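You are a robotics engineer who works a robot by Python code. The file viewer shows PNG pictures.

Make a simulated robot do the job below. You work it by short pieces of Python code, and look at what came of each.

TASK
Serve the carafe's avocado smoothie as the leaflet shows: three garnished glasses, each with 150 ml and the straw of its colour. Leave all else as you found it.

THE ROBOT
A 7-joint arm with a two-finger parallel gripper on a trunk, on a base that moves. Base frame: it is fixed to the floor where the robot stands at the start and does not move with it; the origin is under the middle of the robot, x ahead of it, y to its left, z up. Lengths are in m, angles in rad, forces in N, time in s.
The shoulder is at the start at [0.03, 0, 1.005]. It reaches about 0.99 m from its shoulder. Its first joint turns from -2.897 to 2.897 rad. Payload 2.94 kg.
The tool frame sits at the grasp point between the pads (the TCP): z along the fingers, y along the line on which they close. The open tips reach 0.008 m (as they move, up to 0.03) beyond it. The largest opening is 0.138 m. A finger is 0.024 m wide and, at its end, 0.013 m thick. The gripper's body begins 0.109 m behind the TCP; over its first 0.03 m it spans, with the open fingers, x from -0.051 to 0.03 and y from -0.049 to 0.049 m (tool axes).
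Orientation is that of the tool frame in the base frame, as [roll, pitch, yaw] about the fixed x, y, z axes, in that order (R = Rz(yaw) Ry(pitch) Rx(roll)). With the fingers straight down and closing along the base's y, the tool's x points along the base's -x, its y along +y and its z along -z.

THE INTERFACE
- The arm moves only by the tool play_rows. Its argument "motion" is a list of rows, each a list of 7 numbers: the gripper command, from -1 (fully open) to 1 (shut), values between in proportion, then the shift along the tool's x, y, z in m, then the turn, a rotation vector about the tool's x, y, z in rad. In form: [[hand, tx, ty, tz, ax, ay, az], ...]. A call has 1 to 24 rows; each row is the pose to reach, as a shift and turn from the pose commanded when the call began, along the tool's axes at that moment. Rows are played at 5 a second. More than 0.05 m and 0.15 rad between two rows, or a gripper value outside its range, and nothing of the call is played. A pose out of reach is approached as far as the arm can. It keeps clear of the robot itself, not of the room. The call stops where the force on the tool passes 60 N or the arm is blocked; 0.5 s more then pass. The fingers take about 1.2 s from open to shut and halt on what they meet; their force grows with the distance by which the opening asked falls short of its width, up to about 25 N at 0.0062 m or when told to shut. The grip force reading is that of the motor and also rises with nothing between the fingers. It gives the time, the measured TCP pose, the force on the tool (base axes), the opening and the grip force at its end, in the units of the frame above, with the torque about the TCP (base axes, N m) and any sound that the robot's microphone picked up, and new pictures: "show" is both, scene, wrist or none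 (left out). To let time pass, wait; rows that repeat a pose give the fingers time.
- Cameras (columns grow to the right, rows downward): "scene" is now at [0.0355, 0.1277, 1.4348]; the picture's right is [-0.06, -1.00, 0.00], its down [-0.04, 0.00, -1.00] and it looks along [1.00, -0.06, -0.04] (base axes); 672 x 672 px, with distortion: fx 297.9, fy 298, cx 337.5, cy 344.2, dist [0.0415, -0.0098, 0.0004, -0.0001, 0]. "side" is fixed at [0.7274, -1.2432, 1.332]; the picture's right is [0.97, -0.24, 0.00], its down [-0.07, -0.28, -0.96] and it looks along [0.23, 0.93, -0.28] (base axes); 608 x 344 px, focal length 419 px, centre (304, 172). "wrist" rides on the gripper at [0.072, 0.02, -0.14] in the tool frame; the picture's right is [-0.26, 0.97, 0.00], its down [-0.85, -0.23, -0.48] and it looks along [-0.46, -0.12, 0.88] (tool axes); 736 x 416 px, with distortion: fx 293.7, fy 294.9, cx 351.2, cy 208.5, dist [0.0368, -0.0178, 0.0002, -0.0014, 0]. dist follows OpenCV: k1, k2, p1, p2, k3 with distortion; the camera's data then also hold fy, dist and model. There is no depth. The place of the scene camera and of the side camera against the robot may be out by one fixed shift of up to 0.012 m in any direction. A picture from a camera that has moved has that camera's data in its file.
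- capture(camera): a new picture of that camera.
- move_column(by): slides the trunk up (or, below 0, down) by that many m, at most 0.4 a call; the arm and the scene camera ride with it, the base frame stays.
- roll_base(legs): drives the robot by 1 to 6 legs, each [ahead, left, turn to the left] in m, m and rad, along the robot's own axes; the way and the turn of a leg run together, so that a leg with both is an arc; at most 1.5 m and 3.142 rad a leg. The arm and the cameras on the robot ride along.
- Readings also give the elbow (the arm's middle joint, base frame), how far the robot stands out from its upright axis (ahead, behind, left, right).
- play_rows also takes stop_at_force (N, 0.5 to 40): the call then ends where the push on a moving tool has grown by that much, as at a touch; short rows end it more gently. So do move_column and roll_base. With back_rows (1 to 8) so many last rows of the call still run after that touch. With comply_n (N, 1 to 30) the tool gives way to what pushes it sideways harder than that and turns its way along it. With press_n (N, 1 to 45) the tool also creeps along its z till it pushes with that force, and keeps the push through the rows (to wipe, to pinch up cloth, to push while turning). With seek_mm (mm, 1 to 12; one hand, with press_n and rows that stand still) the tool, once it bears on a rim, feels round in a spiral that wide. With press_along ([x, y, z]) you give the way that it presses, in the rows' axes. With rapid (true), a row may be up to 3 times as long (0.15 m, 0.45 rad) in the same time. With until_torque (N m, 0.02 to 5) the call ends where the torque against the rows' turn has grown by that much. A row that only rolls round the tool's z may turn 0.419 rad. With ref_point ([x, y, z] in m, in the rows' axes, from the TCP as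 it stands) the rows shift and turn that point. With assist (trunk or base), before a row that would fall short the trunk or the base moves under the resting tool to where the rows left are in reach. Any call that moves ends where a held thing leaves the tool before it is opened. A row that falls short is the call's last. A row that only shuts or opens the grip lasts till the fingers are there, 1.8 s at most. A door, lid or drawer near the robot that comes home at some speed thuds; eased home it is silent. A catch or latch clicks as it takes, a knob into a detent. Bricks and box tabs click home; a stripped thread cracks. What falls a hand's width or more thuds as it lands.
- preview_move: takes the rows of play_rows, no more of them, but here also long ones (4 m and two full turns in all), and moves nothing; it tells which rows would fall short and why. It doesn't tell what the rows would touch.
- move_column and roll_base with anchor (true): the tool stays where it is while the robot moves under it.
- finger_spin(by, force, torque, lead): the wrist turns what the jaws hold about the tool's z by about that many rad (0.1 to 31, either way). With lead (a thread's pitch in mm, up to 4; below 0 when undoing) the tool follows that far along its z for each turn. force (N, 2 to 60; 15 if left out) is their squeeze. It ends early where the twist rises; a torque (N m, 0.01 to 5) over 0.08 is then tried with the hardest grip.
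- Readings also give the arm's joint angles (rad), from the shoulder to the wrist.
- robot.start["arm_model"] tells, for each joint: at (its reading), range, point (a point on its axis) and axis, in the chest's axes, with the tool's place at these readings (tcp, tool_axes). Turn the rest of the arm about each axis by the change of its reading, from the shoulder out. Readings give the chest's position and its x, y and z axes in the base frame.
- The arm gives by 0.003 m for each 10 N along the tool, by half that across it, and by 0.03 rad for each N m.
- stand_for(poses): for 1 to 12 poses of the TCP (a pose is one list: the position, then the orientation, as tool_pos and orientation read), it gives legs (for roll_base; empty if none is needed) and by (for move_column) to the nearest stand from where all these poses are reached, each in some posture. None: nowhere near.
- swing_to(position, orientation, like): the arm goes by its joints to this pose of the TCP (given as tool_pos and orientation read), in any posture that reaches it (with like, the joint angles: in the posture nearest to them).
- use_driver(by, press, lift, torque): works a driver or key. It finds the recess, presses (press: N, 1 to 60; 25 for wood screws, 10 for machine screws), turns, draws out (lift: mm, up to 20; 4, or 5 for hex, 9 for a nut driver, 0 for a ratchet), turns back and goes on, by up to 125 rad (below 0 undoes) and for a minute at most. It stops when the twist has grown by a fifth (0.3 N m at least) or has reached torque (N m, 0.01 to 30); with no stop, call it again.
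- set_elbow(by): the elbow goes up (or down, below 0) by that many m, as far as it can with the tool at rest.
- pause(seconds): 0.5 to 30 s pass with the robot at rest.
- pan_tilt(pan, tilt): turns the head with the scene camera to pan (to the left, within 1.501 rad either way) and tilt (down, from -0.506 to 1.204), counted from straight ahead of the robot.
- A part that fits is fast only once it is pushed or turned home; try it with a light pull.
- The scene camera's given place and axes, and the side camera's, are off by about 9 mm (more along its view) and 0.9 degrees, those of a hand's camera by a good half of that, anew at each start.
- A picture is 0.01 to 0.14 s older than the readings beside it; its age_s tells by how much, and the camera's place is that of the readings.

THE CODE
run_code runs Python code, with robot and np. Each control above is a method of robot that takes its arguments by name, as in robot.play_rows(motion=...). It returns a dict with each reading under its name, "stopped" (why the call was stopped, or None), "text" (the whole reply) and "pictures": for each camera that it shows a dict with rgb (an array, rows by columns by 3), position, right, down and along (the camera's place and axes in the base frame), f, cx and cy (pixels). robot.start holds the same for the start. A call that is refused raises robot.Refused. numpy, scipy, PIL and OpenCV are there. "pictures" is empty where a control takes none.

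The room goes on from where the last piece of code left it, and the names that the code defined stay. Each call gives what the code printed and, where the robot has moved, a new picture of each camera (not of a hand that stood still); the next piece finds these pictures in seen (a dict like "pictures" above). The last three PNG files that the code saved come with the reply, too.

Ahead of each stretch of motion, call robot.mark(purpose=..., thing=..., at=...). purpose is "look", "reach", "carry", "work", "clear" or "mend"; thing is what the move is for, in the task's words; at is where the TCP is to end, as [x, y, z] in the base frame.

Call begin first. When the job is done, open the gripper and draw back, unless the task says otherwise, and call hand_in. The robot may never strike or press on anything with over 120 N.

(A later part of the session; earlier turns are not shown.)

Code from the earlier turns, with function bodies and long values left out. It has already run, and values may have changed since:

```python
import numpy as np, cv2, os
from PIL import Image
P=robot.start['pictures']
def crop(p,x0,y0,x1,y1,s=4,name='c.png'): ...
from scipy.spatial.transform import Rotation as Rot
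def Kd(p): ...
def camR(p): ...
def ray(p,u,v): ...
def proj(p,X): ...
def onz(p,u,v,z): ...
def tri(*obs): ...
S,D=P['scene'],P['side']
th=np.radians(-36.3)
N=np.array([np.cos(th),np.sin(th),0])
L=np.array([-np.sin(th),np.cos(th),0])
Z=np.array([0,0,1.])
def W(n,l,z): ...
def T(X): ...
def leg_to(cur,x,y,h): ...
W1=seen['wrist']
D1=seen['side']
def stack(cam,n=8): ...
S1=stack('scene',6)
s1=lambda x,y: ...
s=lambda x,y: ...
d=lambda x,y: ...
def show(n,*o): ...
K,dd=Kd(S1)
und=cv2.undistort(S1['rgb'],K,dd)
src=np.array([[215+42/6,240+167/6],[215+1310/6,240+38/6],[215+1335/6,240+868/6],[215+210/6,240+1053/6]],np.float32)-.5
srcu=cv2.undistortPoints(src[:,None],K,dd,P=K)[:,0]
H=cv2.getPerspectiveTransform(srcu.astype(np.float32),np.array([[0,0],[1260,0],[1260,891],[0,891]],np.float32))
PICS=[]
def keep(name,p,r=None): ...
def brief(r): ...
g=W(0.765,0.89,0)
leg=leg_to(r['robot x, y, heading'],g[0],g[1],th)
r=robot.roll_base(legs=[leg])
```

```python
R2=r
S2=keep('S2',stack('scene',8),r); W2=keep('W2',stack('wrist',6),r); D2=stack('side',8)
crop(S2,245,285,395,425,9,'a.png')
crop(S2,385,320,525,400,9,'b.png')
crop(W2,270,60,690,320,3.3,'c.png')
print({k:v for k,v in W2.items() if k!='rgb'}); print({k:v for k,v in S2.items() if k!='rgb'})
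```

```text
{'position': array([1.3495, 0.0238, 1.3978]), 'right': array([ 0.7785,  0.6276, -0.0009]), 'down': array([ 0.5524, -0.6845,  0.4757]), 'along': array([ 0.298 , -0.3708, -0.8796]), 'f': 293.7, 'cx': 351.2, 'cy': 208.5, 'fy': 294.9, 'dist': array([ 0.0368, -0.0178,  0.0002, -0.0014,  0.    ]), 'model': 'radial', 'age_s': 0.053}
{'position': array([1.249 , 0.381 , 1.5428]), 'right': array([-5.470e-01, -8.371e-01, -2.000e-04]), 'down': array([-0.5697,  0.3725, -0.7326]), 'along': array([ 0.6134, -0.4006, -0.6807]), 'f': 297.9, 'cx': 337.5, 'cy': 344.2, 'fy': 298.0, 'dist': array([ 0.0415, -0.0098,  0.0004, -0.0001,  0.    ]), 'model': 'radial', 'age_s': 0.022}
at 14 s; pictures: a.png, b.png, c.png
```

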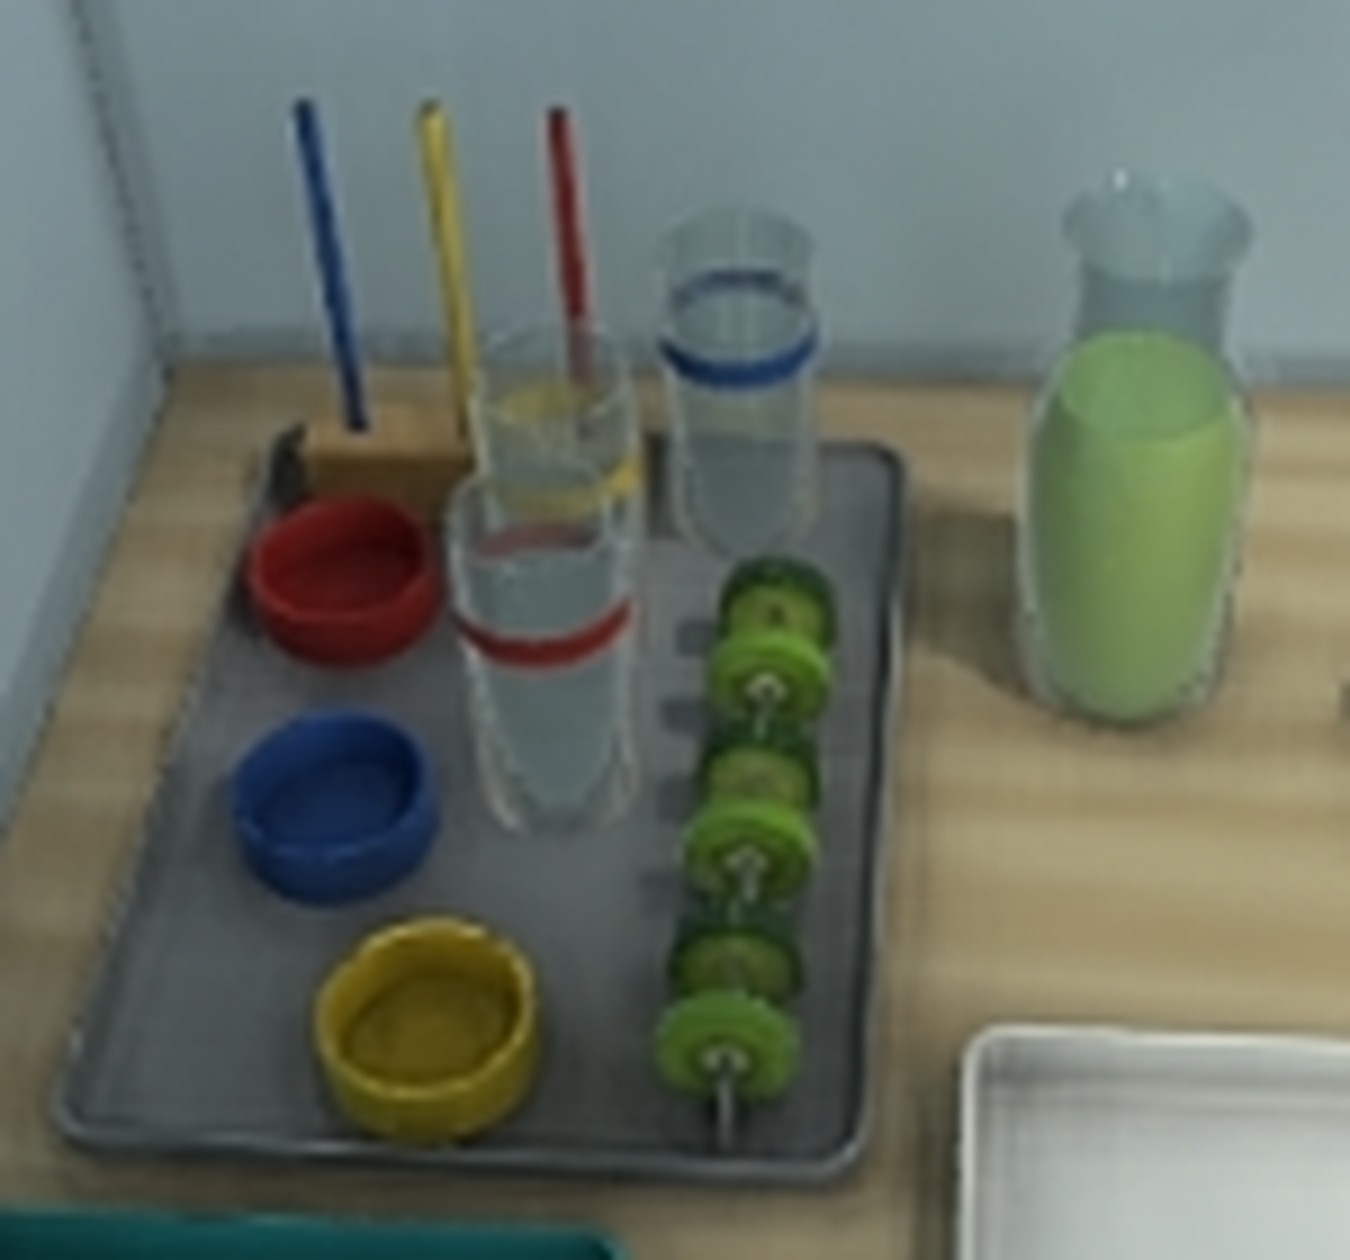

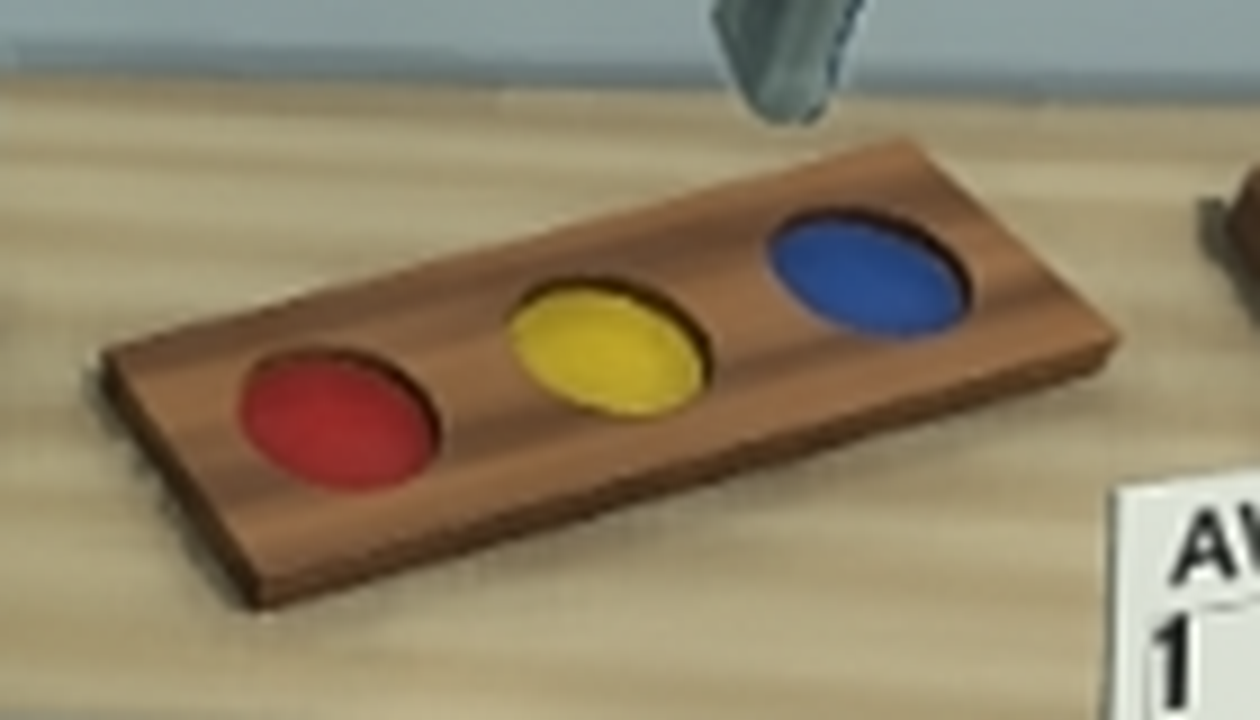

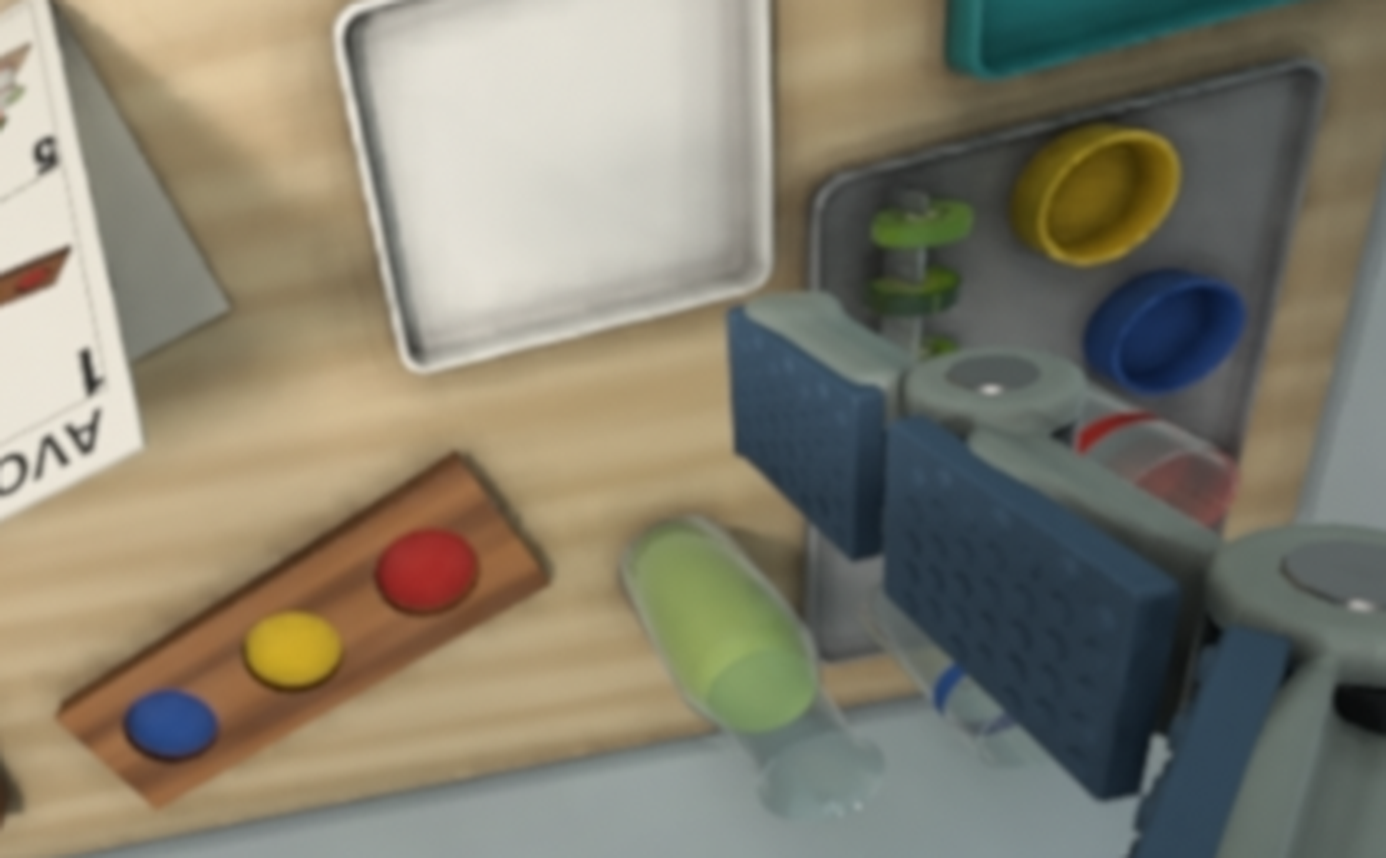

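```python
from scipy.optimize import least_squares
W0=P['wrist']
CAM={'S0':('scene',S),'S1':('scene',S1),'S2':('scene',S2),'W0':('wrist',W0),'W1':('wrist',W1),'W2':('wrist',W2),'D':('side',D2)}
def cp(x0,y0,sc): return lambda x,y:(x0+x/sc-.5,y0+y/sc-.5)
a2=cp(245,285,9); b2=cp(385,320,9); w2=cp(270,60,3.3); a1=cp(10,210,6); l1=cp(215,240,6); a0=cp(240,380,5); d0=cp(370,110,5)
OBS={
'leafTL':{'S0':a0(677,131),'S1':l1(42,167),'D':d0(333,103),'S2':b2(1112,487),'W2':w2(144,446)},
'leafTR':{'S0':a0(1173,174),'S1':l1(1310,38),'D':d0(466,292),'W2':(64.5,319)},
'leafBL':{'S0':a0(641,484),'S1':l1(210,1053),'D':d0(65,490),'S2':(506,501.5),'W2':(285,57)},
'leafBR':{'S1':l1(1335,868),'D':d0(77,828),'W1':(411,170.5),'W2':(106,167)},
'bFL':{'S2':b2(258,583),'W2':w2(458,455),'D':d0(591,451)},
'bBL':{'S2':b2(104,352),'W2':w2(549,577),'D':d0(778,449),'S1':l1(17,330)},
'bFR':{'S2':b2(1122,338),'W2':w2(58,716),'D':d0(868,696)},
'bBR':{'S2':b2(905,137),'W2':w2(157,808),'D':d0(1107,695)},
'hR':{'S2':b2(341,418),'W2':w2(427,572),'D':d0(726,485)},
'hY':{'S2':b2(611,347),'W2':w2(293,652),'D':d0(815,557)},
'hB':{'S2':b2(869,273),'W2':w2(171,726),'D':d0(922,640)},
'sR':{'S2':a2(558,113),'S1':a1(590,97),'S0':a0(477,82),'D':d0(905,112)},
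'sY':{'S2':a2(431,108),'S1':a1(497,93),'S0':a0(451,78),'D':d0(897,104)},
'sB':{'S2':a2(304,104),'S1':a1(402,92),'S0':a0(423,74),'D':d0(890,96)},
'cY':{'S2':a2(428,1012),'S1':a1(382,707),'W2':w2(1105,196)},
'cB':{'S2':a2(332,787),'S1':a1(416,582),'W2':w2(1172,335)},
'cR':{'S2':a2(342,562),'S0':a0(392,207)},
'carT':{'S2':a2(1158,225),'S1':a1(955,148),'D':d0(826,155),'W2':w2(822,780),'S0':a0(591,103)},
'gBt':{'S2':a2(736,250),'S1':a1(778,218),'D':d0(912,212)},
'gRt':{'S2':a2(535,512),'S1':a1(482,362),'D':d0(681,180)},
'gYt':{'S2':a2(550,372),'S1':a1(578,282),'D':d0(782,184)},
'k0':{'S2':a2(727,1042),'S1':a1(578,725),'D':d0(478,312),'W2':w2(922,224)},
'tFR':{'S1':(585,434),'W1':(195,141)},
}
def corr(p,c):
    q=dict(p); Rm=camR(p); U,_,Vt=np.linalg.svd(Rm); Rm=U@Vt
    q['position']=np.array(p['position'])+Rm@c[:3]; R2_=Rm@Rot.from_rotvec(c[3:6]).as_matrix()
    q['right'],q['down'],q['along']=R2_.T; return q
def BA(OBS,CAM,verbose=True):
    names=list(OBS); X0=np.array([tri(*[(CAM[c][1],*uv) for c,uv in OBS[n].items()])[0] for n in names])
    types=['scene','side','wrist']; cams=list(CAM)
    def unpack(x): return {t:x[6*i:6*i+6] for i,t in enumerate(types)}, x[18:18+6*len(cams)].reshape(-1,6), x[18+6*len(cams):].reshape(-1,3)
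    def res(x,det=False):
        C,E,X=unpack(x); cc={c:corr(CAM[c][1],C[CAM[c][0]]+E[i]) for i,c in enumerate(cams)}; out=[];dd={}
        for n,Xi in zip(names,X):
            for c,uv in OBS[n].items():
                e=proj(cc[c],Xi)-uv; out+=list(e/0.5); dd[n,c]=e
        if det: return dd,cc
        out+=list(C['scene']/np.r_[[.008]*3,[.01]*3])+list(C['side']/np.r_[[.008]*3,[.01]*3])+list(C['wrist']/np.r_[[.003]*3,[.006]*3])+list((E/np.r_[[.0007]*3,[.0015]*3]).ravel())
        return np.array(out)
    o=least_squares(res,np.r_[np.zeros(18+6*len(cams)),X0.ravel()],loss='soft_l1',x_scale=0.001)
    C,E,X=unpack(o.x); dd,cc=res(o.x,True)
    if verbose:
        for t in types: print(t,C[t].round(4))
        for n,Xi in zip(names,X): print(n,T(Xi),{c:tuple(dd[n,c].round(1).tolist()) for c in OBS[n]})
    return C,dict(zip(names,X)),cc
C,X,CC=BA(OBS,CAM)
```

```text
scene [-0.0077 -0.0061 -0.0052 -0.0001 -0.004   0.0067]
side [ 0.0013 -0.0056 -0.0006 -0.0029 -0.0073  0.0139]
wrist [-0.0031 -0.0017  0.0036 -0.0026 -0.0015  0.0048]
leafTL [1.2036 0.7351 1.0902] {'S0': (0.1, 0.4), 'S1': (-0.0, 0.0), 'D': (0.3, -0.1), 'S2': (0.5, -0.1), 'W2': (0.2, -0.2)}
leafTR [1.2991 0.3275 1.0904] {'S0': (-0.4, -0.0), 'S1': (-0.2, 0.2), 'D': (0.0, 0.3), 'W2': (-0.2, 0.3)}
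leafBL [1.0578 0.701  0.8298] {'S0': (-0.1, -0.5), 'S1': (0.0, -0.1), 'D': (0.2, 0.6), 'S2': (-0.9, -0.2), 'W2': (-1.5, -0.4)}
leafBR [1.1524 0.2922 0.8294] {'S1': (0.1, -0.4), 'D': (-0.9, -0.5), 'W1': (-0.4, -0.0), 'W2': (2.2, 0.0)}
bFL [1.3701 0.8606 0.843 ] {'S2': (0.6, 0.6), 'W2': (0.7, 0.7), 'D': (-0.3, 0.2)}
bBL [1.479  0.9032 0.8437] {'S2': (0.2, -0.2), 'W2': (0.4, 1.6), 'D': (-1.8, 0.2), 'S1': (0.1, 0.8)}
bFR [1.501  0.5379 0.8437] {'S2': (-0.2, 0.3), 'W2': (-0.4, -0.3), 'D': (0.7, -0.4)}
bBR [1.6094 0.5798 0.8436] {'S2': (0.2, 0.5), 'W2': (0.1, -0.1), 'D': (0.2, -0.2)}
hR [1.4492 0.8237 0.844 ] {'S2': (-0.2, -0.1), 'W2': (-0.2, 0.1), 'D': (-0.1, 0.0)}
hY [1.4909 0.7196 0.8432] {'S2': (-0.1, -0.2), 'W2': (-0.1, -0.1), 'D': (-0.0, 0.0)}
hB [1.5327 0.616  0.844 ] {'S2': (0.2, -0.0), 'W2': (0.1, -0.1), 'D': (0.1, -0.0)}
sR [1.5674 1.199  1.0181] {'S2': (-0.1, -0.2), 'S1': (-0.0, -0.1), 'S0': (0.2, -0.0), 'D': (-0.2, 0.4)}
sY [1.5679 1.2437 1.0181] {'S2': (0.0, -0.1), 'S1': (0.0, 0.2), 'S0': (-0.1, 0.0), 'D': (0.0, -0.2)}
sB [1.5683 1.2894 1.0177] {'S2': (-0.1, 0.1), 'S1': (0.2, 0.1), 'S0': (-0.1, 0.1), 'D': (0.0, -0.6)}
cY [1.2996 1.2185 0.8553] {'S2': (0.1, -0.2), 'S1': (-0.2, 0.3), 'W2': (-0.1, 0.1)}
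cB [1.3943 1.2678 0.8533] {'S2': (0.2, 0.0), 'S1': (-0.1, 0.3), 'W2': (0.1, 0.1)}
cR [1.5017 1.2854 0.8575] {'S2': (-0.2, 0.2), 'S0': (0.9, -0.3)}
carT [1.4992 0.9912 1.026 ] {'S2': (0.1, -0.2), 'S1': (-0.5, -0.3), 'D': (0.7, -0.2), 'W2': (-0.2, -0.5), 'S0': (0.1, 0.5)}
gBt [1.5726 1.1395 0.9565] {'S2': (-0.3, -0.2), 'S1': (0.3, -0.2), 'D': (-0.4, 0.3)}
gRt [1.4227 1.1933 0.958 ] {'S2': (-0.3, 0.4), 'S1': (0.2, -0.7), 'D': (-0.2, 0.1)}
gYt [1.4944 1.1953 0.959 ] {'S2': (0.5, 0.2), 'S1': (-0.6, -0.1), 'D': (0.3, 0.3)}
k0 [1.2876 1.1231 0.8591] {'S2': (-0.5, 0.3), 'S1': (0.3, -0.2), 'D': (-0.0, -0.4), 'W2': (-0.1, -0.0)}
tFR [1.0354 0.0365 0.8302] {'S1': (0.2, 0.0), 'W1': (0.2, -0.0)}
at 14 s; pictures: none, as the robot has not moved
```

```python
def cal(p,t): return corr(p,C[t])
def pose(r): 
    return np.array(r['tool_pos'],float), Rot.from_euler('xyz',r['orientation']).as_matrix()
def overlay(p,box,sc,curves=(),name='a.png',pts=(),enh=False):
    x0,y0,x1,y1=box
    im=np.array(Image.fromarray(p['rgb']).crop(box).resize((int((x1-x0)*sc),int((y1-y0)*sc)),Image.BICUBIC))
    if enh:
        lo,hi=np.percentile(im,[1,99.5]); im=np.clip((im.astype(float)-lo)/(hi-lo)*255,0,255).astype(np.uint8)
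    im=np.ascontiguousarray(im)
    f=lambda Xs:(np.atleast_2d(proj(p,Xs))+.5-[x0,y0])*sc
    for c in curves:
        cv2.polylines(im,[(f(c)*16).round().astype(np.int32)],False,(255,0,255),1,cv2.LINE_AA,4)
    for q in pts:
        for u in f(q): cv2.circle(im,(int(round(u[0])),int(round(u[1]))),2,(255,255,255),-1)
    if name: Image.fromarray(im).save(name)
    return im
def circ(c,r,a=N,b=L,n=73):
    t=np.linspace(0,2*np.pi,n)[:,None]; return np.array(c)+r*(np.cos(t)*a+np.sin(t)*b)
tp,tR=pose(R2)
grid=[tp+tR@np.array([0,y,z]) for y in np.arange(-.1,.101,.01) for z in np.arange(-.2,.031,.01)]
overlay(CC['S2'],(450,170,672,350),6,[np.array([tp+tR@[0,0,-.2],tp]),np.array([tp+tR@[0,-.069,0],tp+tR@[0,.069,0]])],'a.png',pts=[grid])
Dc=corr(D1,C['side']); r1=PICS[1][2]; tp1,tR1=pose(r1)
grid=[tp1+tR1@np.array([x,0,z]) for x in np.arange(-.1,.121,.02) for z in np.arange(-.3,.031,.02)]
overlay(Dc,(285,20,395,200),7,[np.array([tp1+tR1@[0,0,-.3],tp1])],'b.png',pts=[grid])
crop(D2,440,120,570,215,10,'c.png')
```

```text
at 14 s; pictures: a.png, b.png, c.png
```

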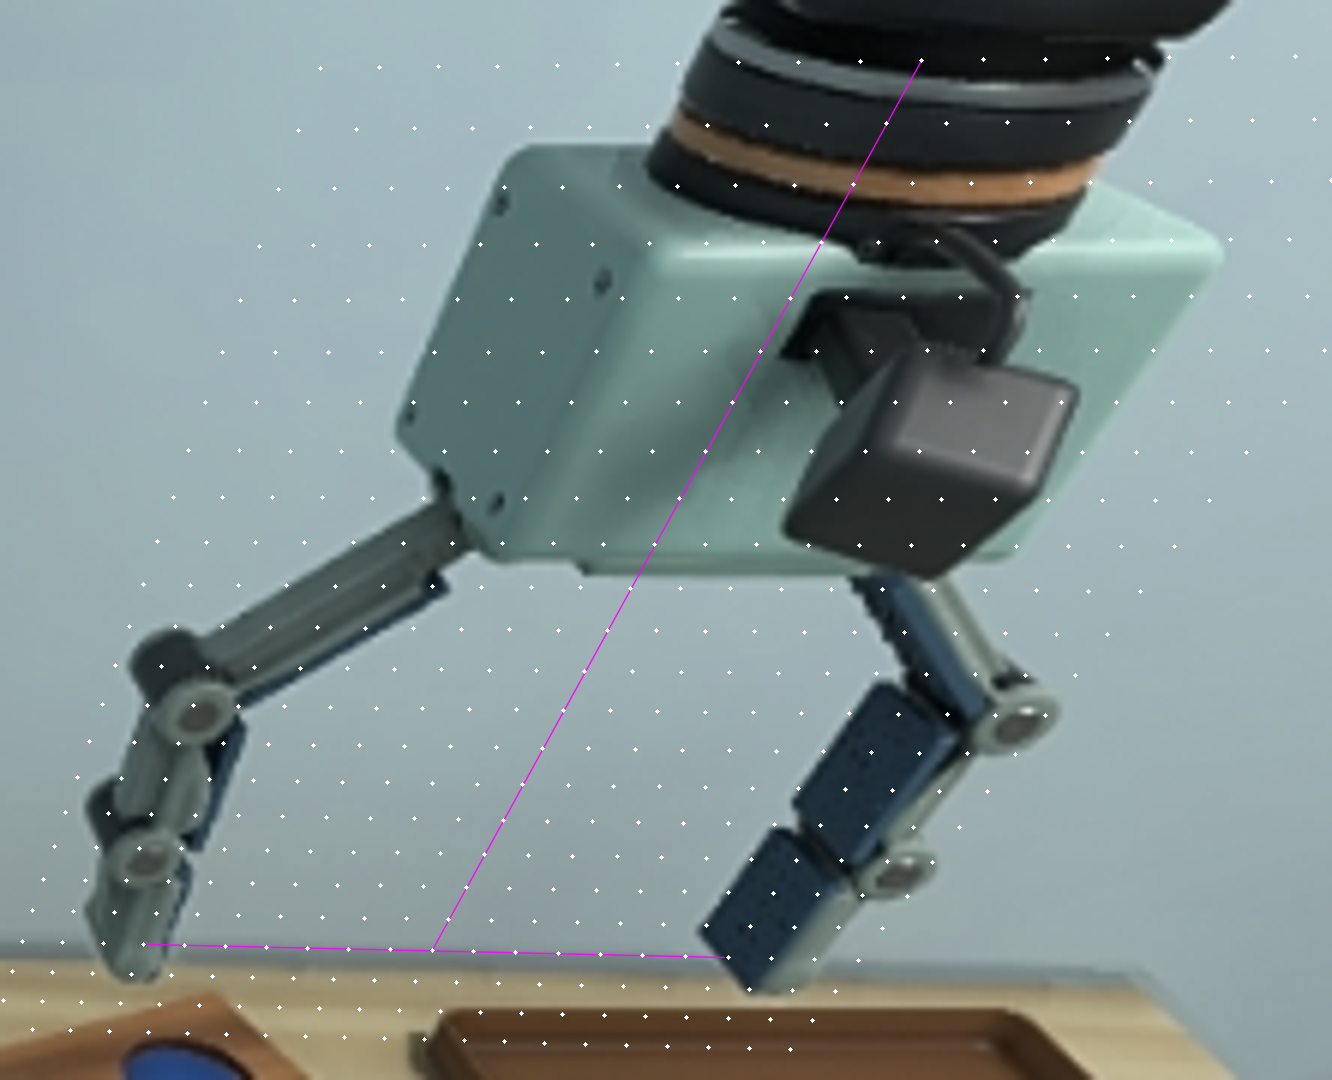

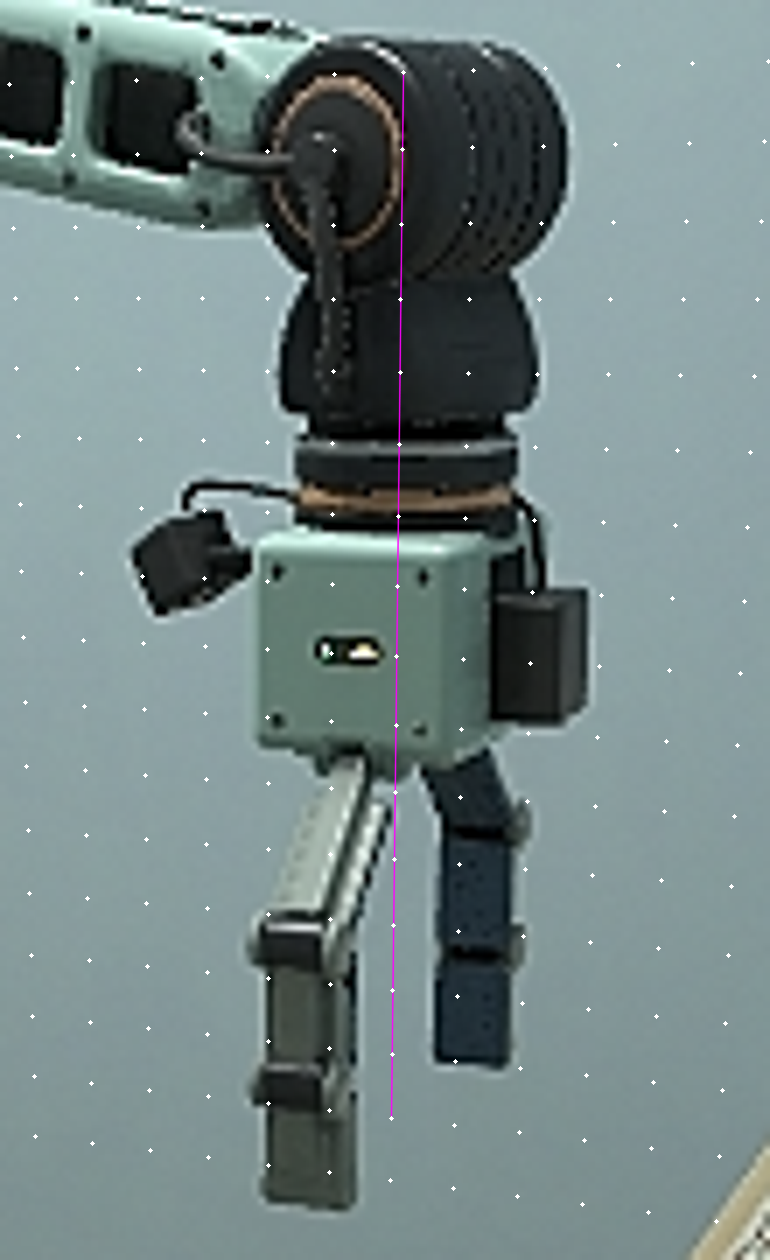

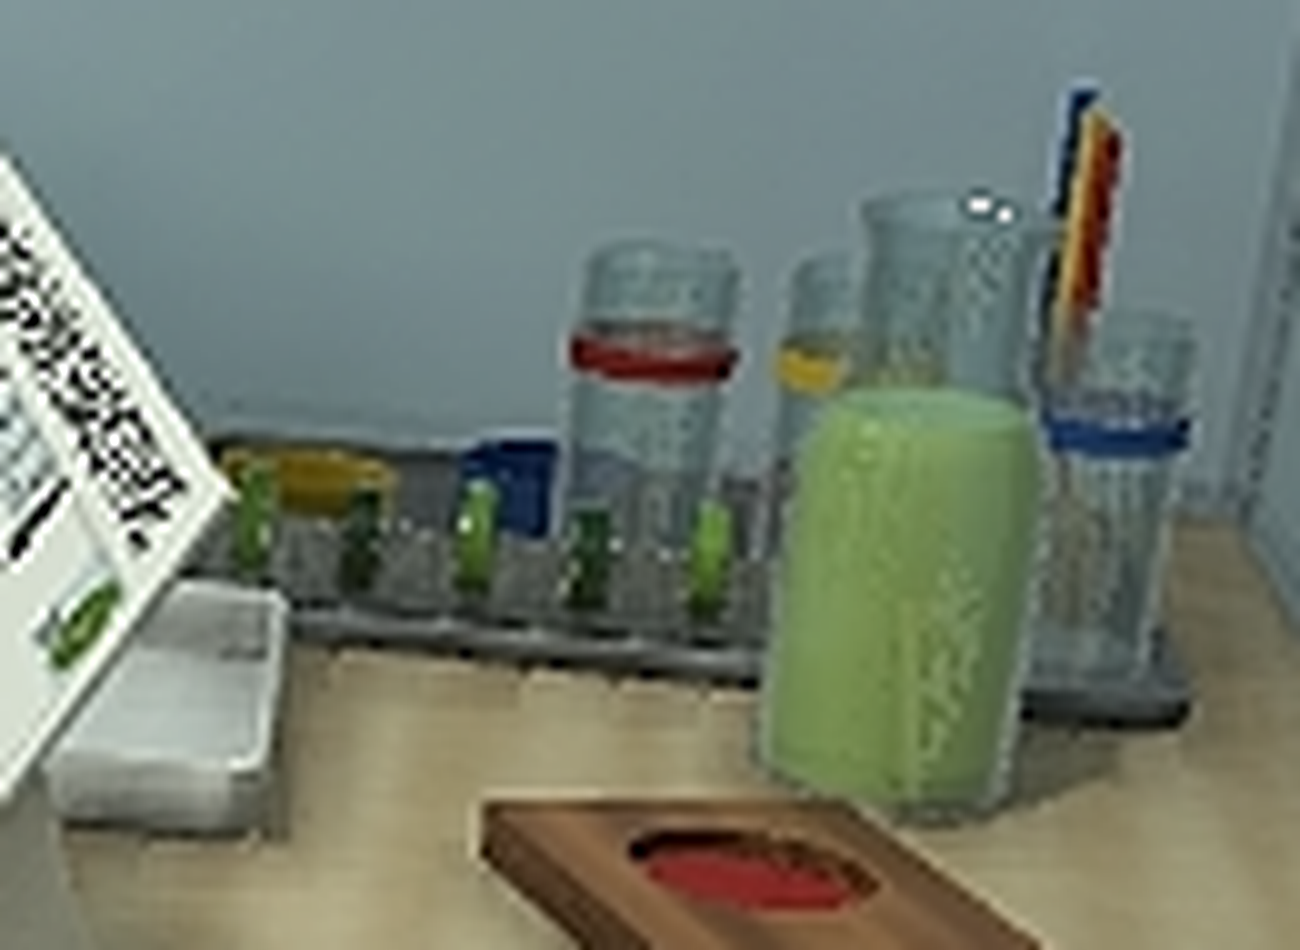

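```python
crop(W2,470,130,736,330,5,'a.png'); crop(W2,50,205,270,416,5,'b.png')
```

```text
at 14 s; pictures: a.png, b.png
```

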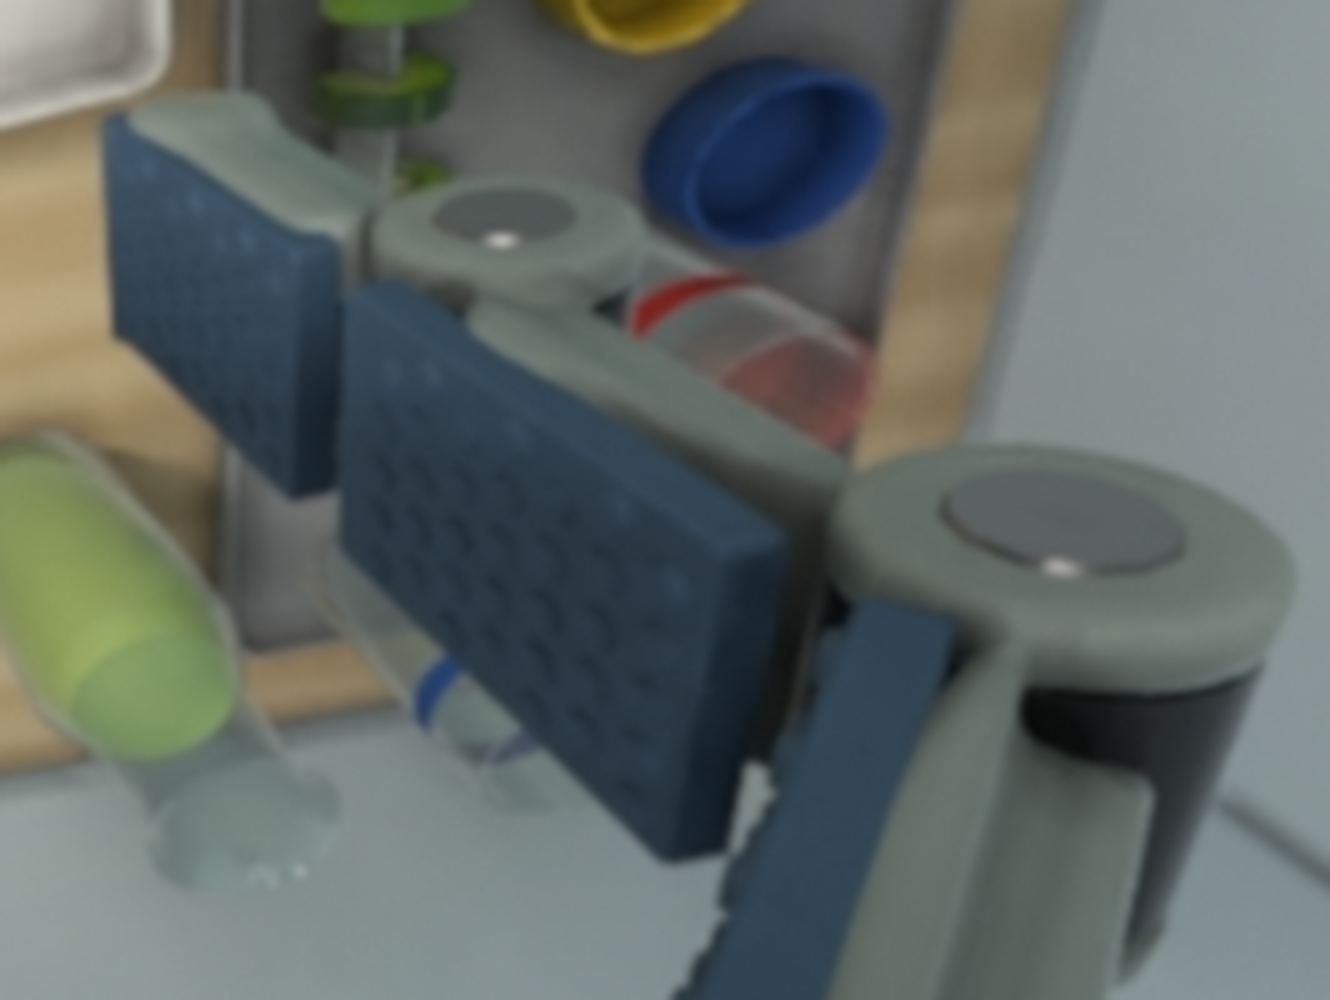

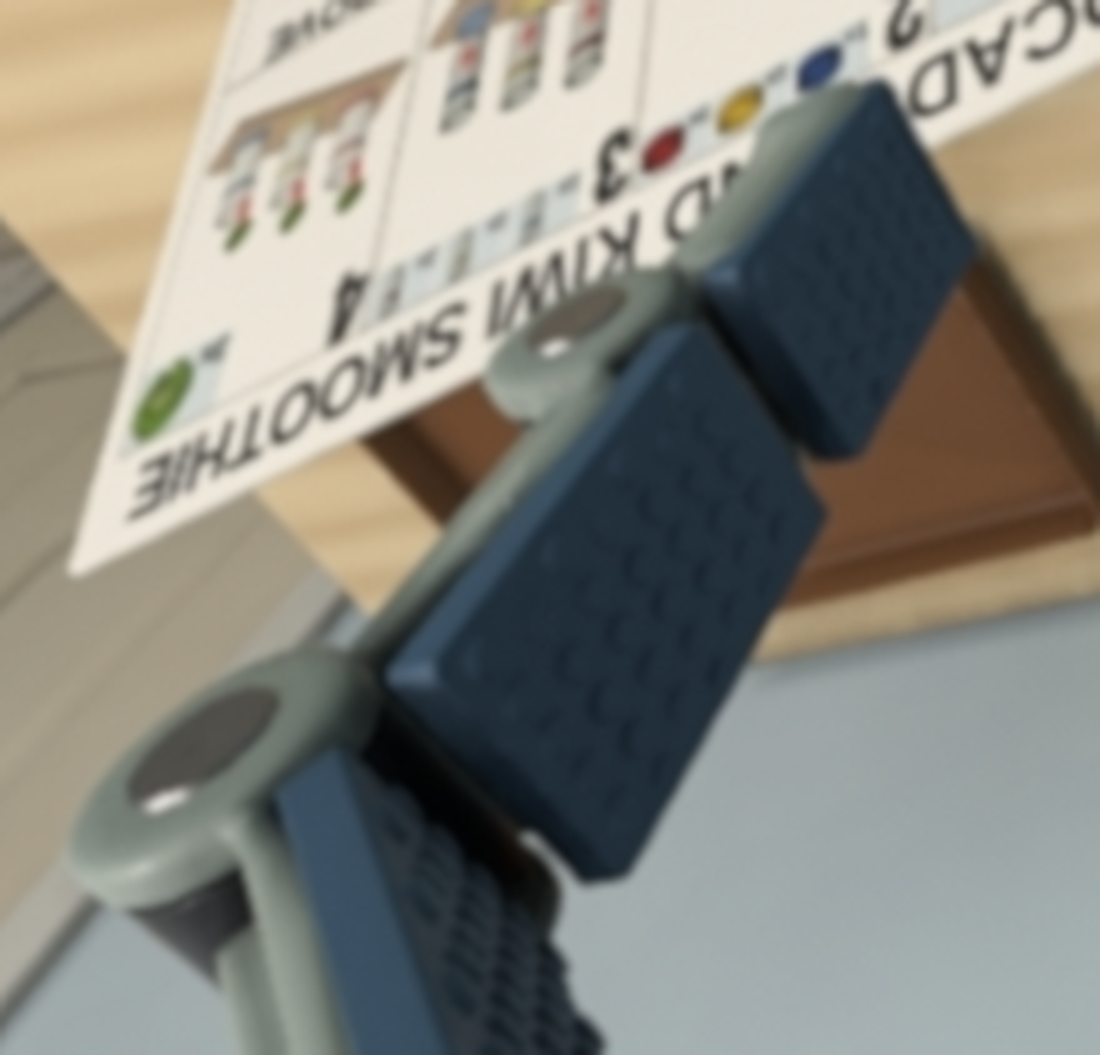

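```python
fa=cp(470,130,5); fb=cp(50,205,5); fg=cp(450,170,6)
for nm,p,rr in [('W0',W0,robot.start),('W1',W1,PICS[1][2]),('W2',W2,R2)]:
    t_,R_=pose(rr); print(nm,(R_.T@(p['position']-t_)).round(4),Rot.from_matrix(R_.T@camR(p)).as_rotvec().round(4))
MT=np.mean([pose(rr)[1].T@(p['position']-pose(rr)[0]) for p,rr in [(W0,robot.start),(W1,PICS[1][2]),(W2,R2)]],0)
MR=Rot.from_matrix([pose(rr)[1].T@camR(p) for p,rr in [(W0,robot.start),(W1,PICS[1][2]),(W2,R2)]]).mean().as_matrix()
def toolof(p):
    U,_,Vt=np.linalg.svd(camR(p)); R_=U@Vt@MR.T; return np.array(p['position'])-R_@MT,R_
def fpts(f):
    kx,ay,az,by,bz,hw,tz,py,mz=f
    return [('W2',(kx,ay,az),fa(1064,520)),('W2',(kx,by,bz),fa(505,214)),('W2',(kx,-ay,az),fb(205,748)),('W2',(kx,-by,bz),fb(575,317)),
     ('S2',(kx,ay,az),fg(200,716)),('S2',(kx,by,bz),fg(148,860)),('S2',(kx,-ay,az),fg(1022,727)),('S2',(kx,-by,bz),fg(901,875)),
     ('W2',(hw,py,tz),fa(103,120)),('W2',(-hw,py,tz),fa(113,335)),('W2',(hw,-py,tz),fb(888,82)),('W2',(-hw,-py,tz),fb(980,243)),
     ('S2',(-hw,-py,tz),fg(698,932)),('S2',(hw,-py,tz),fg(753,993)),
     ('W2',(hw,py,mz),fa(720,552)),('W2',(-hw,py,mz),fa(668,862)),('W2',(hw,-py,mz),fb(440,680)),('W2',(-hw,-py,mz),fb(628,875))]
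F0=np.array([.015,.083,-.06,.082,-.025,.012,.008,.069,-.055]); FS=np.array([.01,.01,.01,.01,.01,.001,.001,.0007,.01])
def BA(OBS,CAM,verbose=True,extra=None):
    names=list(OBS); X0=np.array([tri(*[(CAM[c][1],*uv) for c,uv in OBS[n].items()])[0] for n in names])
    types=['scene','side','wrist']; cams=list(CAM); t2,R2m=toolof(W2)
    def unpack(x): return {t:x[6*i:6*i+6] for i,t in enumerate(types)}, x[18:18+6*len(cams)].reshape(-1,6), x[18+6*len(cams):-9].reshape(-1,3),x[-9:]
    def res(x,det=False):
        C,E,X,f=unpack(x); cc={c:corr(CAM[c][1],C[CAM[c][0]]+E[i]) for i,c in enumerate(cams)}; out=[];dd={}
        for n,Xi in zip(names,X):
            for c,uv in OBS[n].items():
                e=proj(cc[c],Xi)-uv; out+=list(e/0.5); dd[n,c]=e
        cf={'W2':corr(W2,C['wrist']),'S2':cc['S2']}; fe=[proj(cf[c],t2+R2m@np.array(q))-uv for c,q,uv in fpts(f)]
        if det: return dd,cc,fe
        out+=list(np.ravel(fe)/0.7)+list((f-F0)/FS)
        out+=list(C['scene']/np.r_[[.008]*3,[.01]*3])+list(C['side']/np.r_[[.008]*3,[.01]*3])+list(C['wrist']/np.r_[[.003]*3,[.006]*3])+list((E/np.r_[[.0005]*3,[.001]*3]).ravel())
        return np.array(out)
    o=least_squares(res,np.r_[np.zeros(18+6*len(cams)),X0.ravel(),F0],loss='soft_l1',x_scale=0.001)
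    C,E,X,f=unpack(o.x); dd,cc,fe=res(o.x,True)
    if verbose:
        for t in types: print(t,C[t].round(4))
        print('finger',f.round(4),np.round(fe,1).tolist()); print('E',dict(zip(cams,E.round(4).tolist())))
        for n,Xi in zip(names,X): print(n,T(Xi),{c:tuple(dd[n,c].round(1).tolist()) for c in OBS[n]})
    return C,dict(zip(names,X)),cc
OBS['leafBR'].pop('W2'); OBS['bBL'].pop('D')
C,X,CC=BA(OBS,CAM)
```

```text
W0 [ 0.0721  0.0208 -0.1416] [-0.3458 -0.4547  1.7928]
W1 [ 0.0714  0.0194 -0.1395] [-0.3497 -0.4529  1.7935]
W2 [ 0.0714  0.02   -0.1416] [-0.3463 -0.4544  1.7907]
scene [-0.0078 -0.0045 -0.0012 -0.0055 -0.0038  0.0066]
side [-0.     -0.0001 -0.001  -0.0032 -0.0078  0.0173]
wrist [-0.0033 -0.0044  0.0094  0.0023 -0.0027  0.0048]
finger [ 0.0126  0.0836 -0.0698  0.083  -0.0293  0.0112  0.008   0.0705 -0.0664] [[0.1, -0.5], [0.3, -0.2], [0.0, 0.1], [0.8, 0.4], [0.4, -0.4], [-0.1, 0.2], [-0.4, -0.7], [0.0, -0.1], [1.6, -0.5], [1.7, -3.0], [-0.8, -0.7], [-1.4, -0.7], [0.8, 0.2], [-0.5, -0.2], [-0.9, 1.8], [-0.6, 0.7], [0.1, -0.7], [0.1, 1.5]]
E {'S0': [0.0, -0.0001, 0.0001, 0.0007, 0.0005, 0.0], 'S1': [-0.0001, -0.0, -0.0, 0.0001, -0.0004, -0.0001], 'S2': [0.0, 0.0001, -0.0, -0.001, -0.0001, 0.0001], 'W0': [0.0, 0.0, 0.0, 0.0, 0.0, -0.0], 'W1': [-0.0001, 0.0, 0.0001, -0.0001, -0.0001, 0.0], 'W2': [0.0, 0.0003, -0.0001, -0.0008, -0.0002, -0.0], 'D': [-0.0, -0.0, -0.0, -0.0, -0.0001, 0.0001]}
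leafTL [1.2029 0.7345 1.0835] {'S0': (0.2, 0.2), 'S1': (0.0, 0.0), 'D': (0.3, -0.3), 'S2': (0.5, 0.1), 'W2': (0.3, -0.1)}
leafTR [1.2979 0.3275 1.0837] {'S0': (-0.2, 0.0), 'S1': (0.0, 0.1), 'D': (-0.1, 0.1), 'W2': (-0.0, 0.2)}
leafBL [1.056  0.7006 0.8236] {'S0': (-0.2, -0.5), 'S1': (0.2, 0.1), 'D': (0.3, 0.2), 'S2': (-1.3, -0.3), 'W2': (-1.2, -0.3)}
leafBR [1.1519 0.2926 0.8205] {'S1': (-0.5, -0.1), 'D': (-0.2, -0.0), 'W1': (-0.2, 0.0)}
bFL [1.3689 0.8598 0.8347] {'S2': (0.5, 0.6), 'W2': (0.7, 0.8), 'D': (-0.4, 0.2)}
bBL [1.4732 0.9019 0.8378] {'S2': (0.6, 0.2), 'W2': (0.2, 0.7), 'S1': (-0.3, 0.8)}
bFR [1.4996 0.5366 0.8352] {'S2': (-0.3, 0.4), 'W2': (-0.4, -0.2), 'D': (0.5, -0.3)}
bBR [1.6084 0.5786 0.8346] {'S2': (0.2, 0.4), 'W2': (0.1, 0.1), 'D': (0.1, -0.1)}
hR [1.448  0.8228 0.8353] {'S2': (-0.3, -0.1), 'W2': (-0.1, 0.1), 'D': (-0.2, 0.1)}
hY [1.4897 0.7186 0.8345] {'S2': (-0.1, -0.2), 'W2': (-0.0, -0.0), 'D': (-0.1, 0.1)}
hB [1.5315 0.6148 0.8353] {'S2': (0.1, -0.0), 'W2': (0.1, 0.0), 'D': (-0.0, 0.1)}
sR [1.5673 1.1988 1.0086] {'S2': (-0.1, -0.1), 'S1': (-0.0, -0.1), 'S0': (0.2, -0.2), 'D': (-0.2, 0.5)}
sY [1.5678 1.2436 1.0087] {'S2': (0.0, -0.0), 'S1': (0.0, 0.1), 'S0': (-0.1, -0.1), 'D': (0.0, -0.1)}
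sB [1.5682 1.2893 1.0082] {'S2': (-0.1, 0.1), 'S1': (0.2, 0.1), 'S0': (-0.1, -0.0), 'D': (0.0, -0.5)}
cY [1.298  1.218  0.8477] {'S2': (0.1, -0.3), 'S1': (-0.2, 0.4), 'W2': (-0.0, 0.1)}
cB [1.3929 1.2673 0.845 ] {'S2': (0.2, -0.0), 'S1': (-0.0, 0.3), 'W2': (0.1, 0.1)}
cR [1.5019 1.2855 0.847 ] {'S2': (-0.2, 0.2), 'S0': (0.9, -0.3)}
carT [1.4988 0.9907 1.0173] {'S2': (0.1, -0.1), 'S1': (-0.5, -0.4), 'D': (0.7, -0.1), 'W2': (-0.2, -0.5), 'S0': (0.2, 0.3)}
gBt [1.5721 1.1393 0.9472] {'S2': (-0.3, -0.2), 'S1': (0.3, -0.3), 'D': (-0.5, 0.3)}
gRt [1.4222 1.1932 0.9493] {'S2': (-0.3, 0.4), 'S1': (0.3, -0.7), 'D': (-0.2, 0.0)}
gYt [1.494  1.1951 0.9499] {'S2': (0.5, 0.2), 'S1': (-0.6, -0.1), 'D': (0.3, 0.3)}
k0 [1.2862 1.1227 0.8513] {'S2': (-0.5, 0.3), 'S1': (0.4, -0.1), 'D': (-0.1, -0.6), 'W2': (-0.0, 0.0)}
tFR [1.0337 0.0369 0.8244] {'S1': (0.1, 0.0), 'W1': (0.1, -0.0)}
at 14 s; pictures: none, as the robot has not moved
```

```python
from scipy.spatial.transform import Slerp
from scipy.ndimage import gaussian_filter1d, map_coordinates, gaussian_filter
TF=np.array([N,L,Z]).T   # table -> base
def Rt(psi,tilt,side=0.):
    """tool rotation (base frame): psi heading of -x in table frame, tilt forward about closing axis, side = lean about tool x (deg)"""
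    R0=np.array([[-1,0,0],[0,1,0],[0,0,-1.]])
    return TF@Rot.from_euler('z',psi,degrees=True).as_matrix()@Rot.from_euler('y',-tilt,degrees=True).as_matrix()@R0@Rot.from_euler('x',side,degrees=True).as_matrix()
print(TF.T@Rt(0,30))
def gcmd(w): return float(np.clip(1-2*w/0.138,-1,1))
def tipz(w): return 0.008+np.sqrt(.0647**2-(w/2+.0146-.035)**2)-.0427
class St: pass
st=St(); st.p,st.R=pose(R2); st.w=0.138; st.r=R2
def mkpath(wps,v=0.2,om=0.6,acc=0.5,rnd=0.03,start=None,vend=None):
    p0,R0,w0=start or (st.p,st.R,st.w)
    ps=[p0];Rs=[R0];ws=[w0]
    for q in wps:
        ps.append(np.array(q[0],float)); Rs.append(q[1] if len(q)>1 and q[1] is not None else Rs[-1]); ws.append(q[2] if len(q)>2 and q[2] is not None else ws[-1])
    ds=[max(np.linalg.norm(ps[i+1]-ps[i]),Rot.from_matrix(Rs[i].T@Rs[i+1]).magnitude()*v/om,1e-4) for i in range(len(ps)-1)]
    s_=np.r_[0,np.cumsum(ds)]; n=max(int(s_[-1]/0.001),5)+1; u=np.linspace(0,s_[-1],n)
    Pp=np.array([np.interp(u,s_,np.array(ps)[:,k]) for k in range(3)]).T; Wd=np.interp(u,s_,ws)
    rv=(Rot.from_matrix(R0).inv()*Slerp(s_,Rot.from_matrix(np.array(Rs)))(np.clip(u,0,s_[-1]))).as_rotvec()
    A=np.c_[Pp,rv]
    if len(wps)>1 and rnd>0:
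        sg=rnd/2/(u[1]-u[0]); m=min(int(4*sg)+1,n-1)
        B=np.r_[2*A[0]-A[m:0:-1],A,2*A[-1]-A[-2:-m-2:-1]]; A=gaussian_filter1d(B,sg,axis=0,mode='nearest')[m:m+n]; A[0]=np.r_[Pp[0],rv[0]]; A[-1]=np.r_[Pp[-1],rv[-1]]
    vel=np.minimum(v,np.sqrt(2*acc*np.minimum(u,s_[-1]-u))+0.01); t=np.r_[0,np.cumsum(np.diff(u)*2/(vel[1:]+vel[:-1]))]
    k=max(int(np.ceil(t[-1]/0.2)),1); uu=np.interp(np.arange(1,k+1)*t[-1]/k,t,u)
    out=[]
    for x in uu:
        a=np.array([np.interp(x,u,A[:,j]) for j in range(6)]); out.append((a[:3],R0@Rot.from_rotvec(a[3:]).as_matrix(),float(np.interp(x,u,Wd))))
    return out
def torows(path): 
    return [[gcmd(w)]+[float(x) for x in st.R.T@(p-st.p)]+[float(x) for x in Rot.from_matrix(st.R.T@R).as_rotvec()] for p,R,w in path]
LOG=[]
def play(path,quiet=False,**kw):
    for i in range(0,len(path),24):
        ch=path[i:i+24]; r=robot.play_rows(motion=torows(ch),**kw); st.r=r; mp,mR=pose(r)
        short='short' in r['text']
        if r['stopped'] or short or 'press_n' in kw or 'comply_n' in kw:
            st.p,st.R=mp,mR; st.w=ch[-1][2]
            if r['stopped'] or short: print('!!',r['text']); break
        else: st.p,st.R,st.w=ch[-1]
    LOG.append((st.p.copy(),st.R.copy(),r))
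    if not quiet:
        brief(r); print('   meas-cmd mm',((mp-st.p)@TF*1000).round(1),'deg',np.degrees(TF.T@Rot.from_matrix(mR@st.R.T).as_rotvec()).round(2),[f'{k}: {r[k]}' for k in r if k not in robot.start and k!='text'])
    return r
def prev(path):
    idx=np.unique(np.linspace(0,len(path)-1,min(24,len(path))).round().astype(int))
    print('preview:',robot.preview_move(motion=torows([path[i] for i in idx]))['text'][:600])
# hand as spheres (tool frame)
def handpts(w):
    h=w/2; tz=tipz(w); out=[]
    for sg in(1,-1):
        for x in(-.008,0,.008):
            for z in np.arange(tz-.004,tz-.08,-.005):
                out+= [(x,sg*(h+.004),z,.004),(x,sg*(h+.009),z,.004)]
            out+=[(x*.8,sg*(h+.0135),tz-.037,.008),(x*.8,sg*(h+.0135),tz-.078,.010)]
            for a in np.linspace(0,1,8): out.append((x*.6,sg*((1-a)*(h+.0135)+a*.035),(1-a)*(tz-.078)+a*-.113,.009))
    for x in np.linspace(-.022,.022,4):
        for y in np.linspace(-.041,.041,7):
            for z in np.linspace(-.117,-.17,5): out.append((x,y,z,.009))
    for y in(-.02,0,.02):
        for z in(-.13,-.145,-.16): out.append((-.042,y,z,.011))
    out+=[(.075,.02,-.152,.02),(.05,.015,-.16,.014),(0,0,-.19,.037),(0,0,-.225,.043),(0,0,-.272,.05)]
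    return np.array(out)
OB={}
def cyl(n,l,r,z0,z1): return ('c',n,l,r,z0,z1)
def box(n0,n1,l0,l1,z0,z1,ang=0): return ('b',(n0+n1)/2,(l0+l1)/2,(n1-n0)/2,(l1-l0)/2,z0,z1,ang)
def sdf(o,Q):
    if o[0]=='c':
        d=np.c_[np.hypot(Q[:,0]-o[1],Q[:,1]-o[2])-o[3],np.maximum(o[4]-Q[:,2],Q[:,2]-o[5])]
    elif o[0]=='b':
        c,s_=np.cos(np.radians(o[7])),np.sin(np.radians(o[7])); a=Q[:,0]-o[1]; b=Q[:,1]-o[2]
        d=np.c_[abs(c*a+s_*b)-o[3],abs(-s_*a+c*b)-o[4],np.maximum(o[5]-Q[:,2],Q[:,2]-o[6])]
    else:
        from scipy.spatial import cKDTree
        return o[1].query(Q)[0]
    return np.linalg.norm(np.maximum(d,0),axis=1)+np.minimum(d.max(1),0)
def clear(path,held=None,skip=(),lim=0.03,hand=True):
    best={}; pv=None; dense=[]
    for q in path:
        if pv is not None:
            for a in(1/3,2/3): dense.append((pv[0]*(1-a)+q[0]*a,pv[1]@Rot.from_rotvec(a*Rot.from_matrix(pv[1].T@q[1]).as_rotvec()).as_matrix(),pv[2]*(1-a)+q[2]*a))
        dense.append(q); pv=q
    for i,(p,R,w) in enumerate(dense):
        H=handpts(max(w,0)) if hand else np.zeros((0,4))
        if held is not None: H=np.r_[H,held]
        Q=(p+H[:,:3]@R.T)@TF
        for k,o in OB.items():
            if k in skip: continue
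            d=sdf(o,Q)-H[:,3]; j=d.argmin()
            if k not in best or d[j]<best[k][0]: best[k]=(d[j],i/3,H[j,:3])
    print('clear:',{k:(round(v[0]*1000,1),round(v[1],1),v[2].round(3).tolist()) for k,v in sorted(best.items(),key=lambda kv:kv[1][0]) if v[0]<lim},'rows',len(path))
from scipy.spatial import cKDTree
lc=[T(X[k])+[0,0,.004] for k in('leafTL','leafTR','leafBL','leafBR')]
back=[lc[0]+(lc[0]-lc[2])*[.3,.3,-1],lc[1]+(lc[1]-lc[3])*[.3,.3,-1]]
lp=[(1-b)*((1-a)*lc[0]+a*lc[1])+b*((1-a)*q0+a*q1) for a in np.linspace(0,1,80) for b in np.linspace(0,1,50) for q0,q1 in((lc[2],lc[3]),back)]
OB['leaflet']=('p',cKDTree(np.array(lp)))
S2c=cal(S2,'scene')
print('wall corner',T(onz(S2c,*a2(168,368),.825)),'table left front',T(onz(S2c,197,496,.825)))
for nm,uv in dict(trFL=a2(55,1120),trFR=a2(860,1165),trBR=a2(905,450),trBL=a2(285,430)).items(): print(nm,T(onz(S2c,*uv,.835)))
for nm,uv in dict(blkFL=a2(303,452),blkBL=a2(312,405)).items(): print(nm,T(onz(S2c,*uv,.87)))
show('strawR base',(S2c,*a2(588,432)),(cal(S1,'scene'),*a1(740,373)))
for nm,uv in dict(wh1=(351,400),wh2=(427,402),wh3=(439,472),te1=(315,421),te2=(307,490)).items(): print(nm,T(onz(S2c,*uv,.85)))
S1c=cal(S1,'scene'); f1=cp(100,400,2.4)
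for nm,uv,z in [('legR',f1(855,335),0),('legL',f1(62,311),0),('wheel',f1(592,402),.08),('shelf',f1(600,306),.09)]: print(nm,T(onz(S1c,*uv,z)))
show('legM',(S1c,*f1(380,297)),(S2c,404,568)); print(T(onz(S2c,404,568,0)),T(onz(S2c,272,566,0)))
```

```text
[[-8.66025404e-01  2.66117470e-17  5.00000000e-01]
 [-6.00604734e-19  1.00000000e+00  2.53272900e-18]
 [-5.00000000e-01  0.00000000e+00 -8.66025404e-01]]
wall corner [1.6413 1.3879 0.825 ] table left front [1.0317 1.3934 0.825 ]
trFL [1.2611 1.3314 0.835 ]
trFR [1.256  1.0778 0.835 ]
trBR [1.5915 1.0754 0.835 ]
trBL [1.5926 1.3268 0.835 ]
blkFL [1.5404 1.304  0.87  ]
blkBL [1.5679 1.3059 0.87  ]
strawR base [1.5677 1.1989 0.86  ] [0.0004, 0.0004]
wh1 [1.2937 1.0484 0.85  ]
wh2 [1.2977 0.835  0.85  ]
wh3 [1.1014 0.8406 0.85  ]
te1 [1.2209 1.1432 0.85  ]
te2 [1.0455 1.1418 0.85  ]
legR [1.0626 0.0648 0.    ]
legL [1.0642 1.3643 0.    ]
wheel [0.9459 0.4887 0.08  ]
shelf [1.0629 0.4774 0.09  ]
legM [1.0638 0.8205 0.0976] [0.0006, 0.0006]
[1.082 0.805 0.   ] [1.0603 1.3555 0.    ]
at 14 s; pictures: none, as the robot has not moved
```

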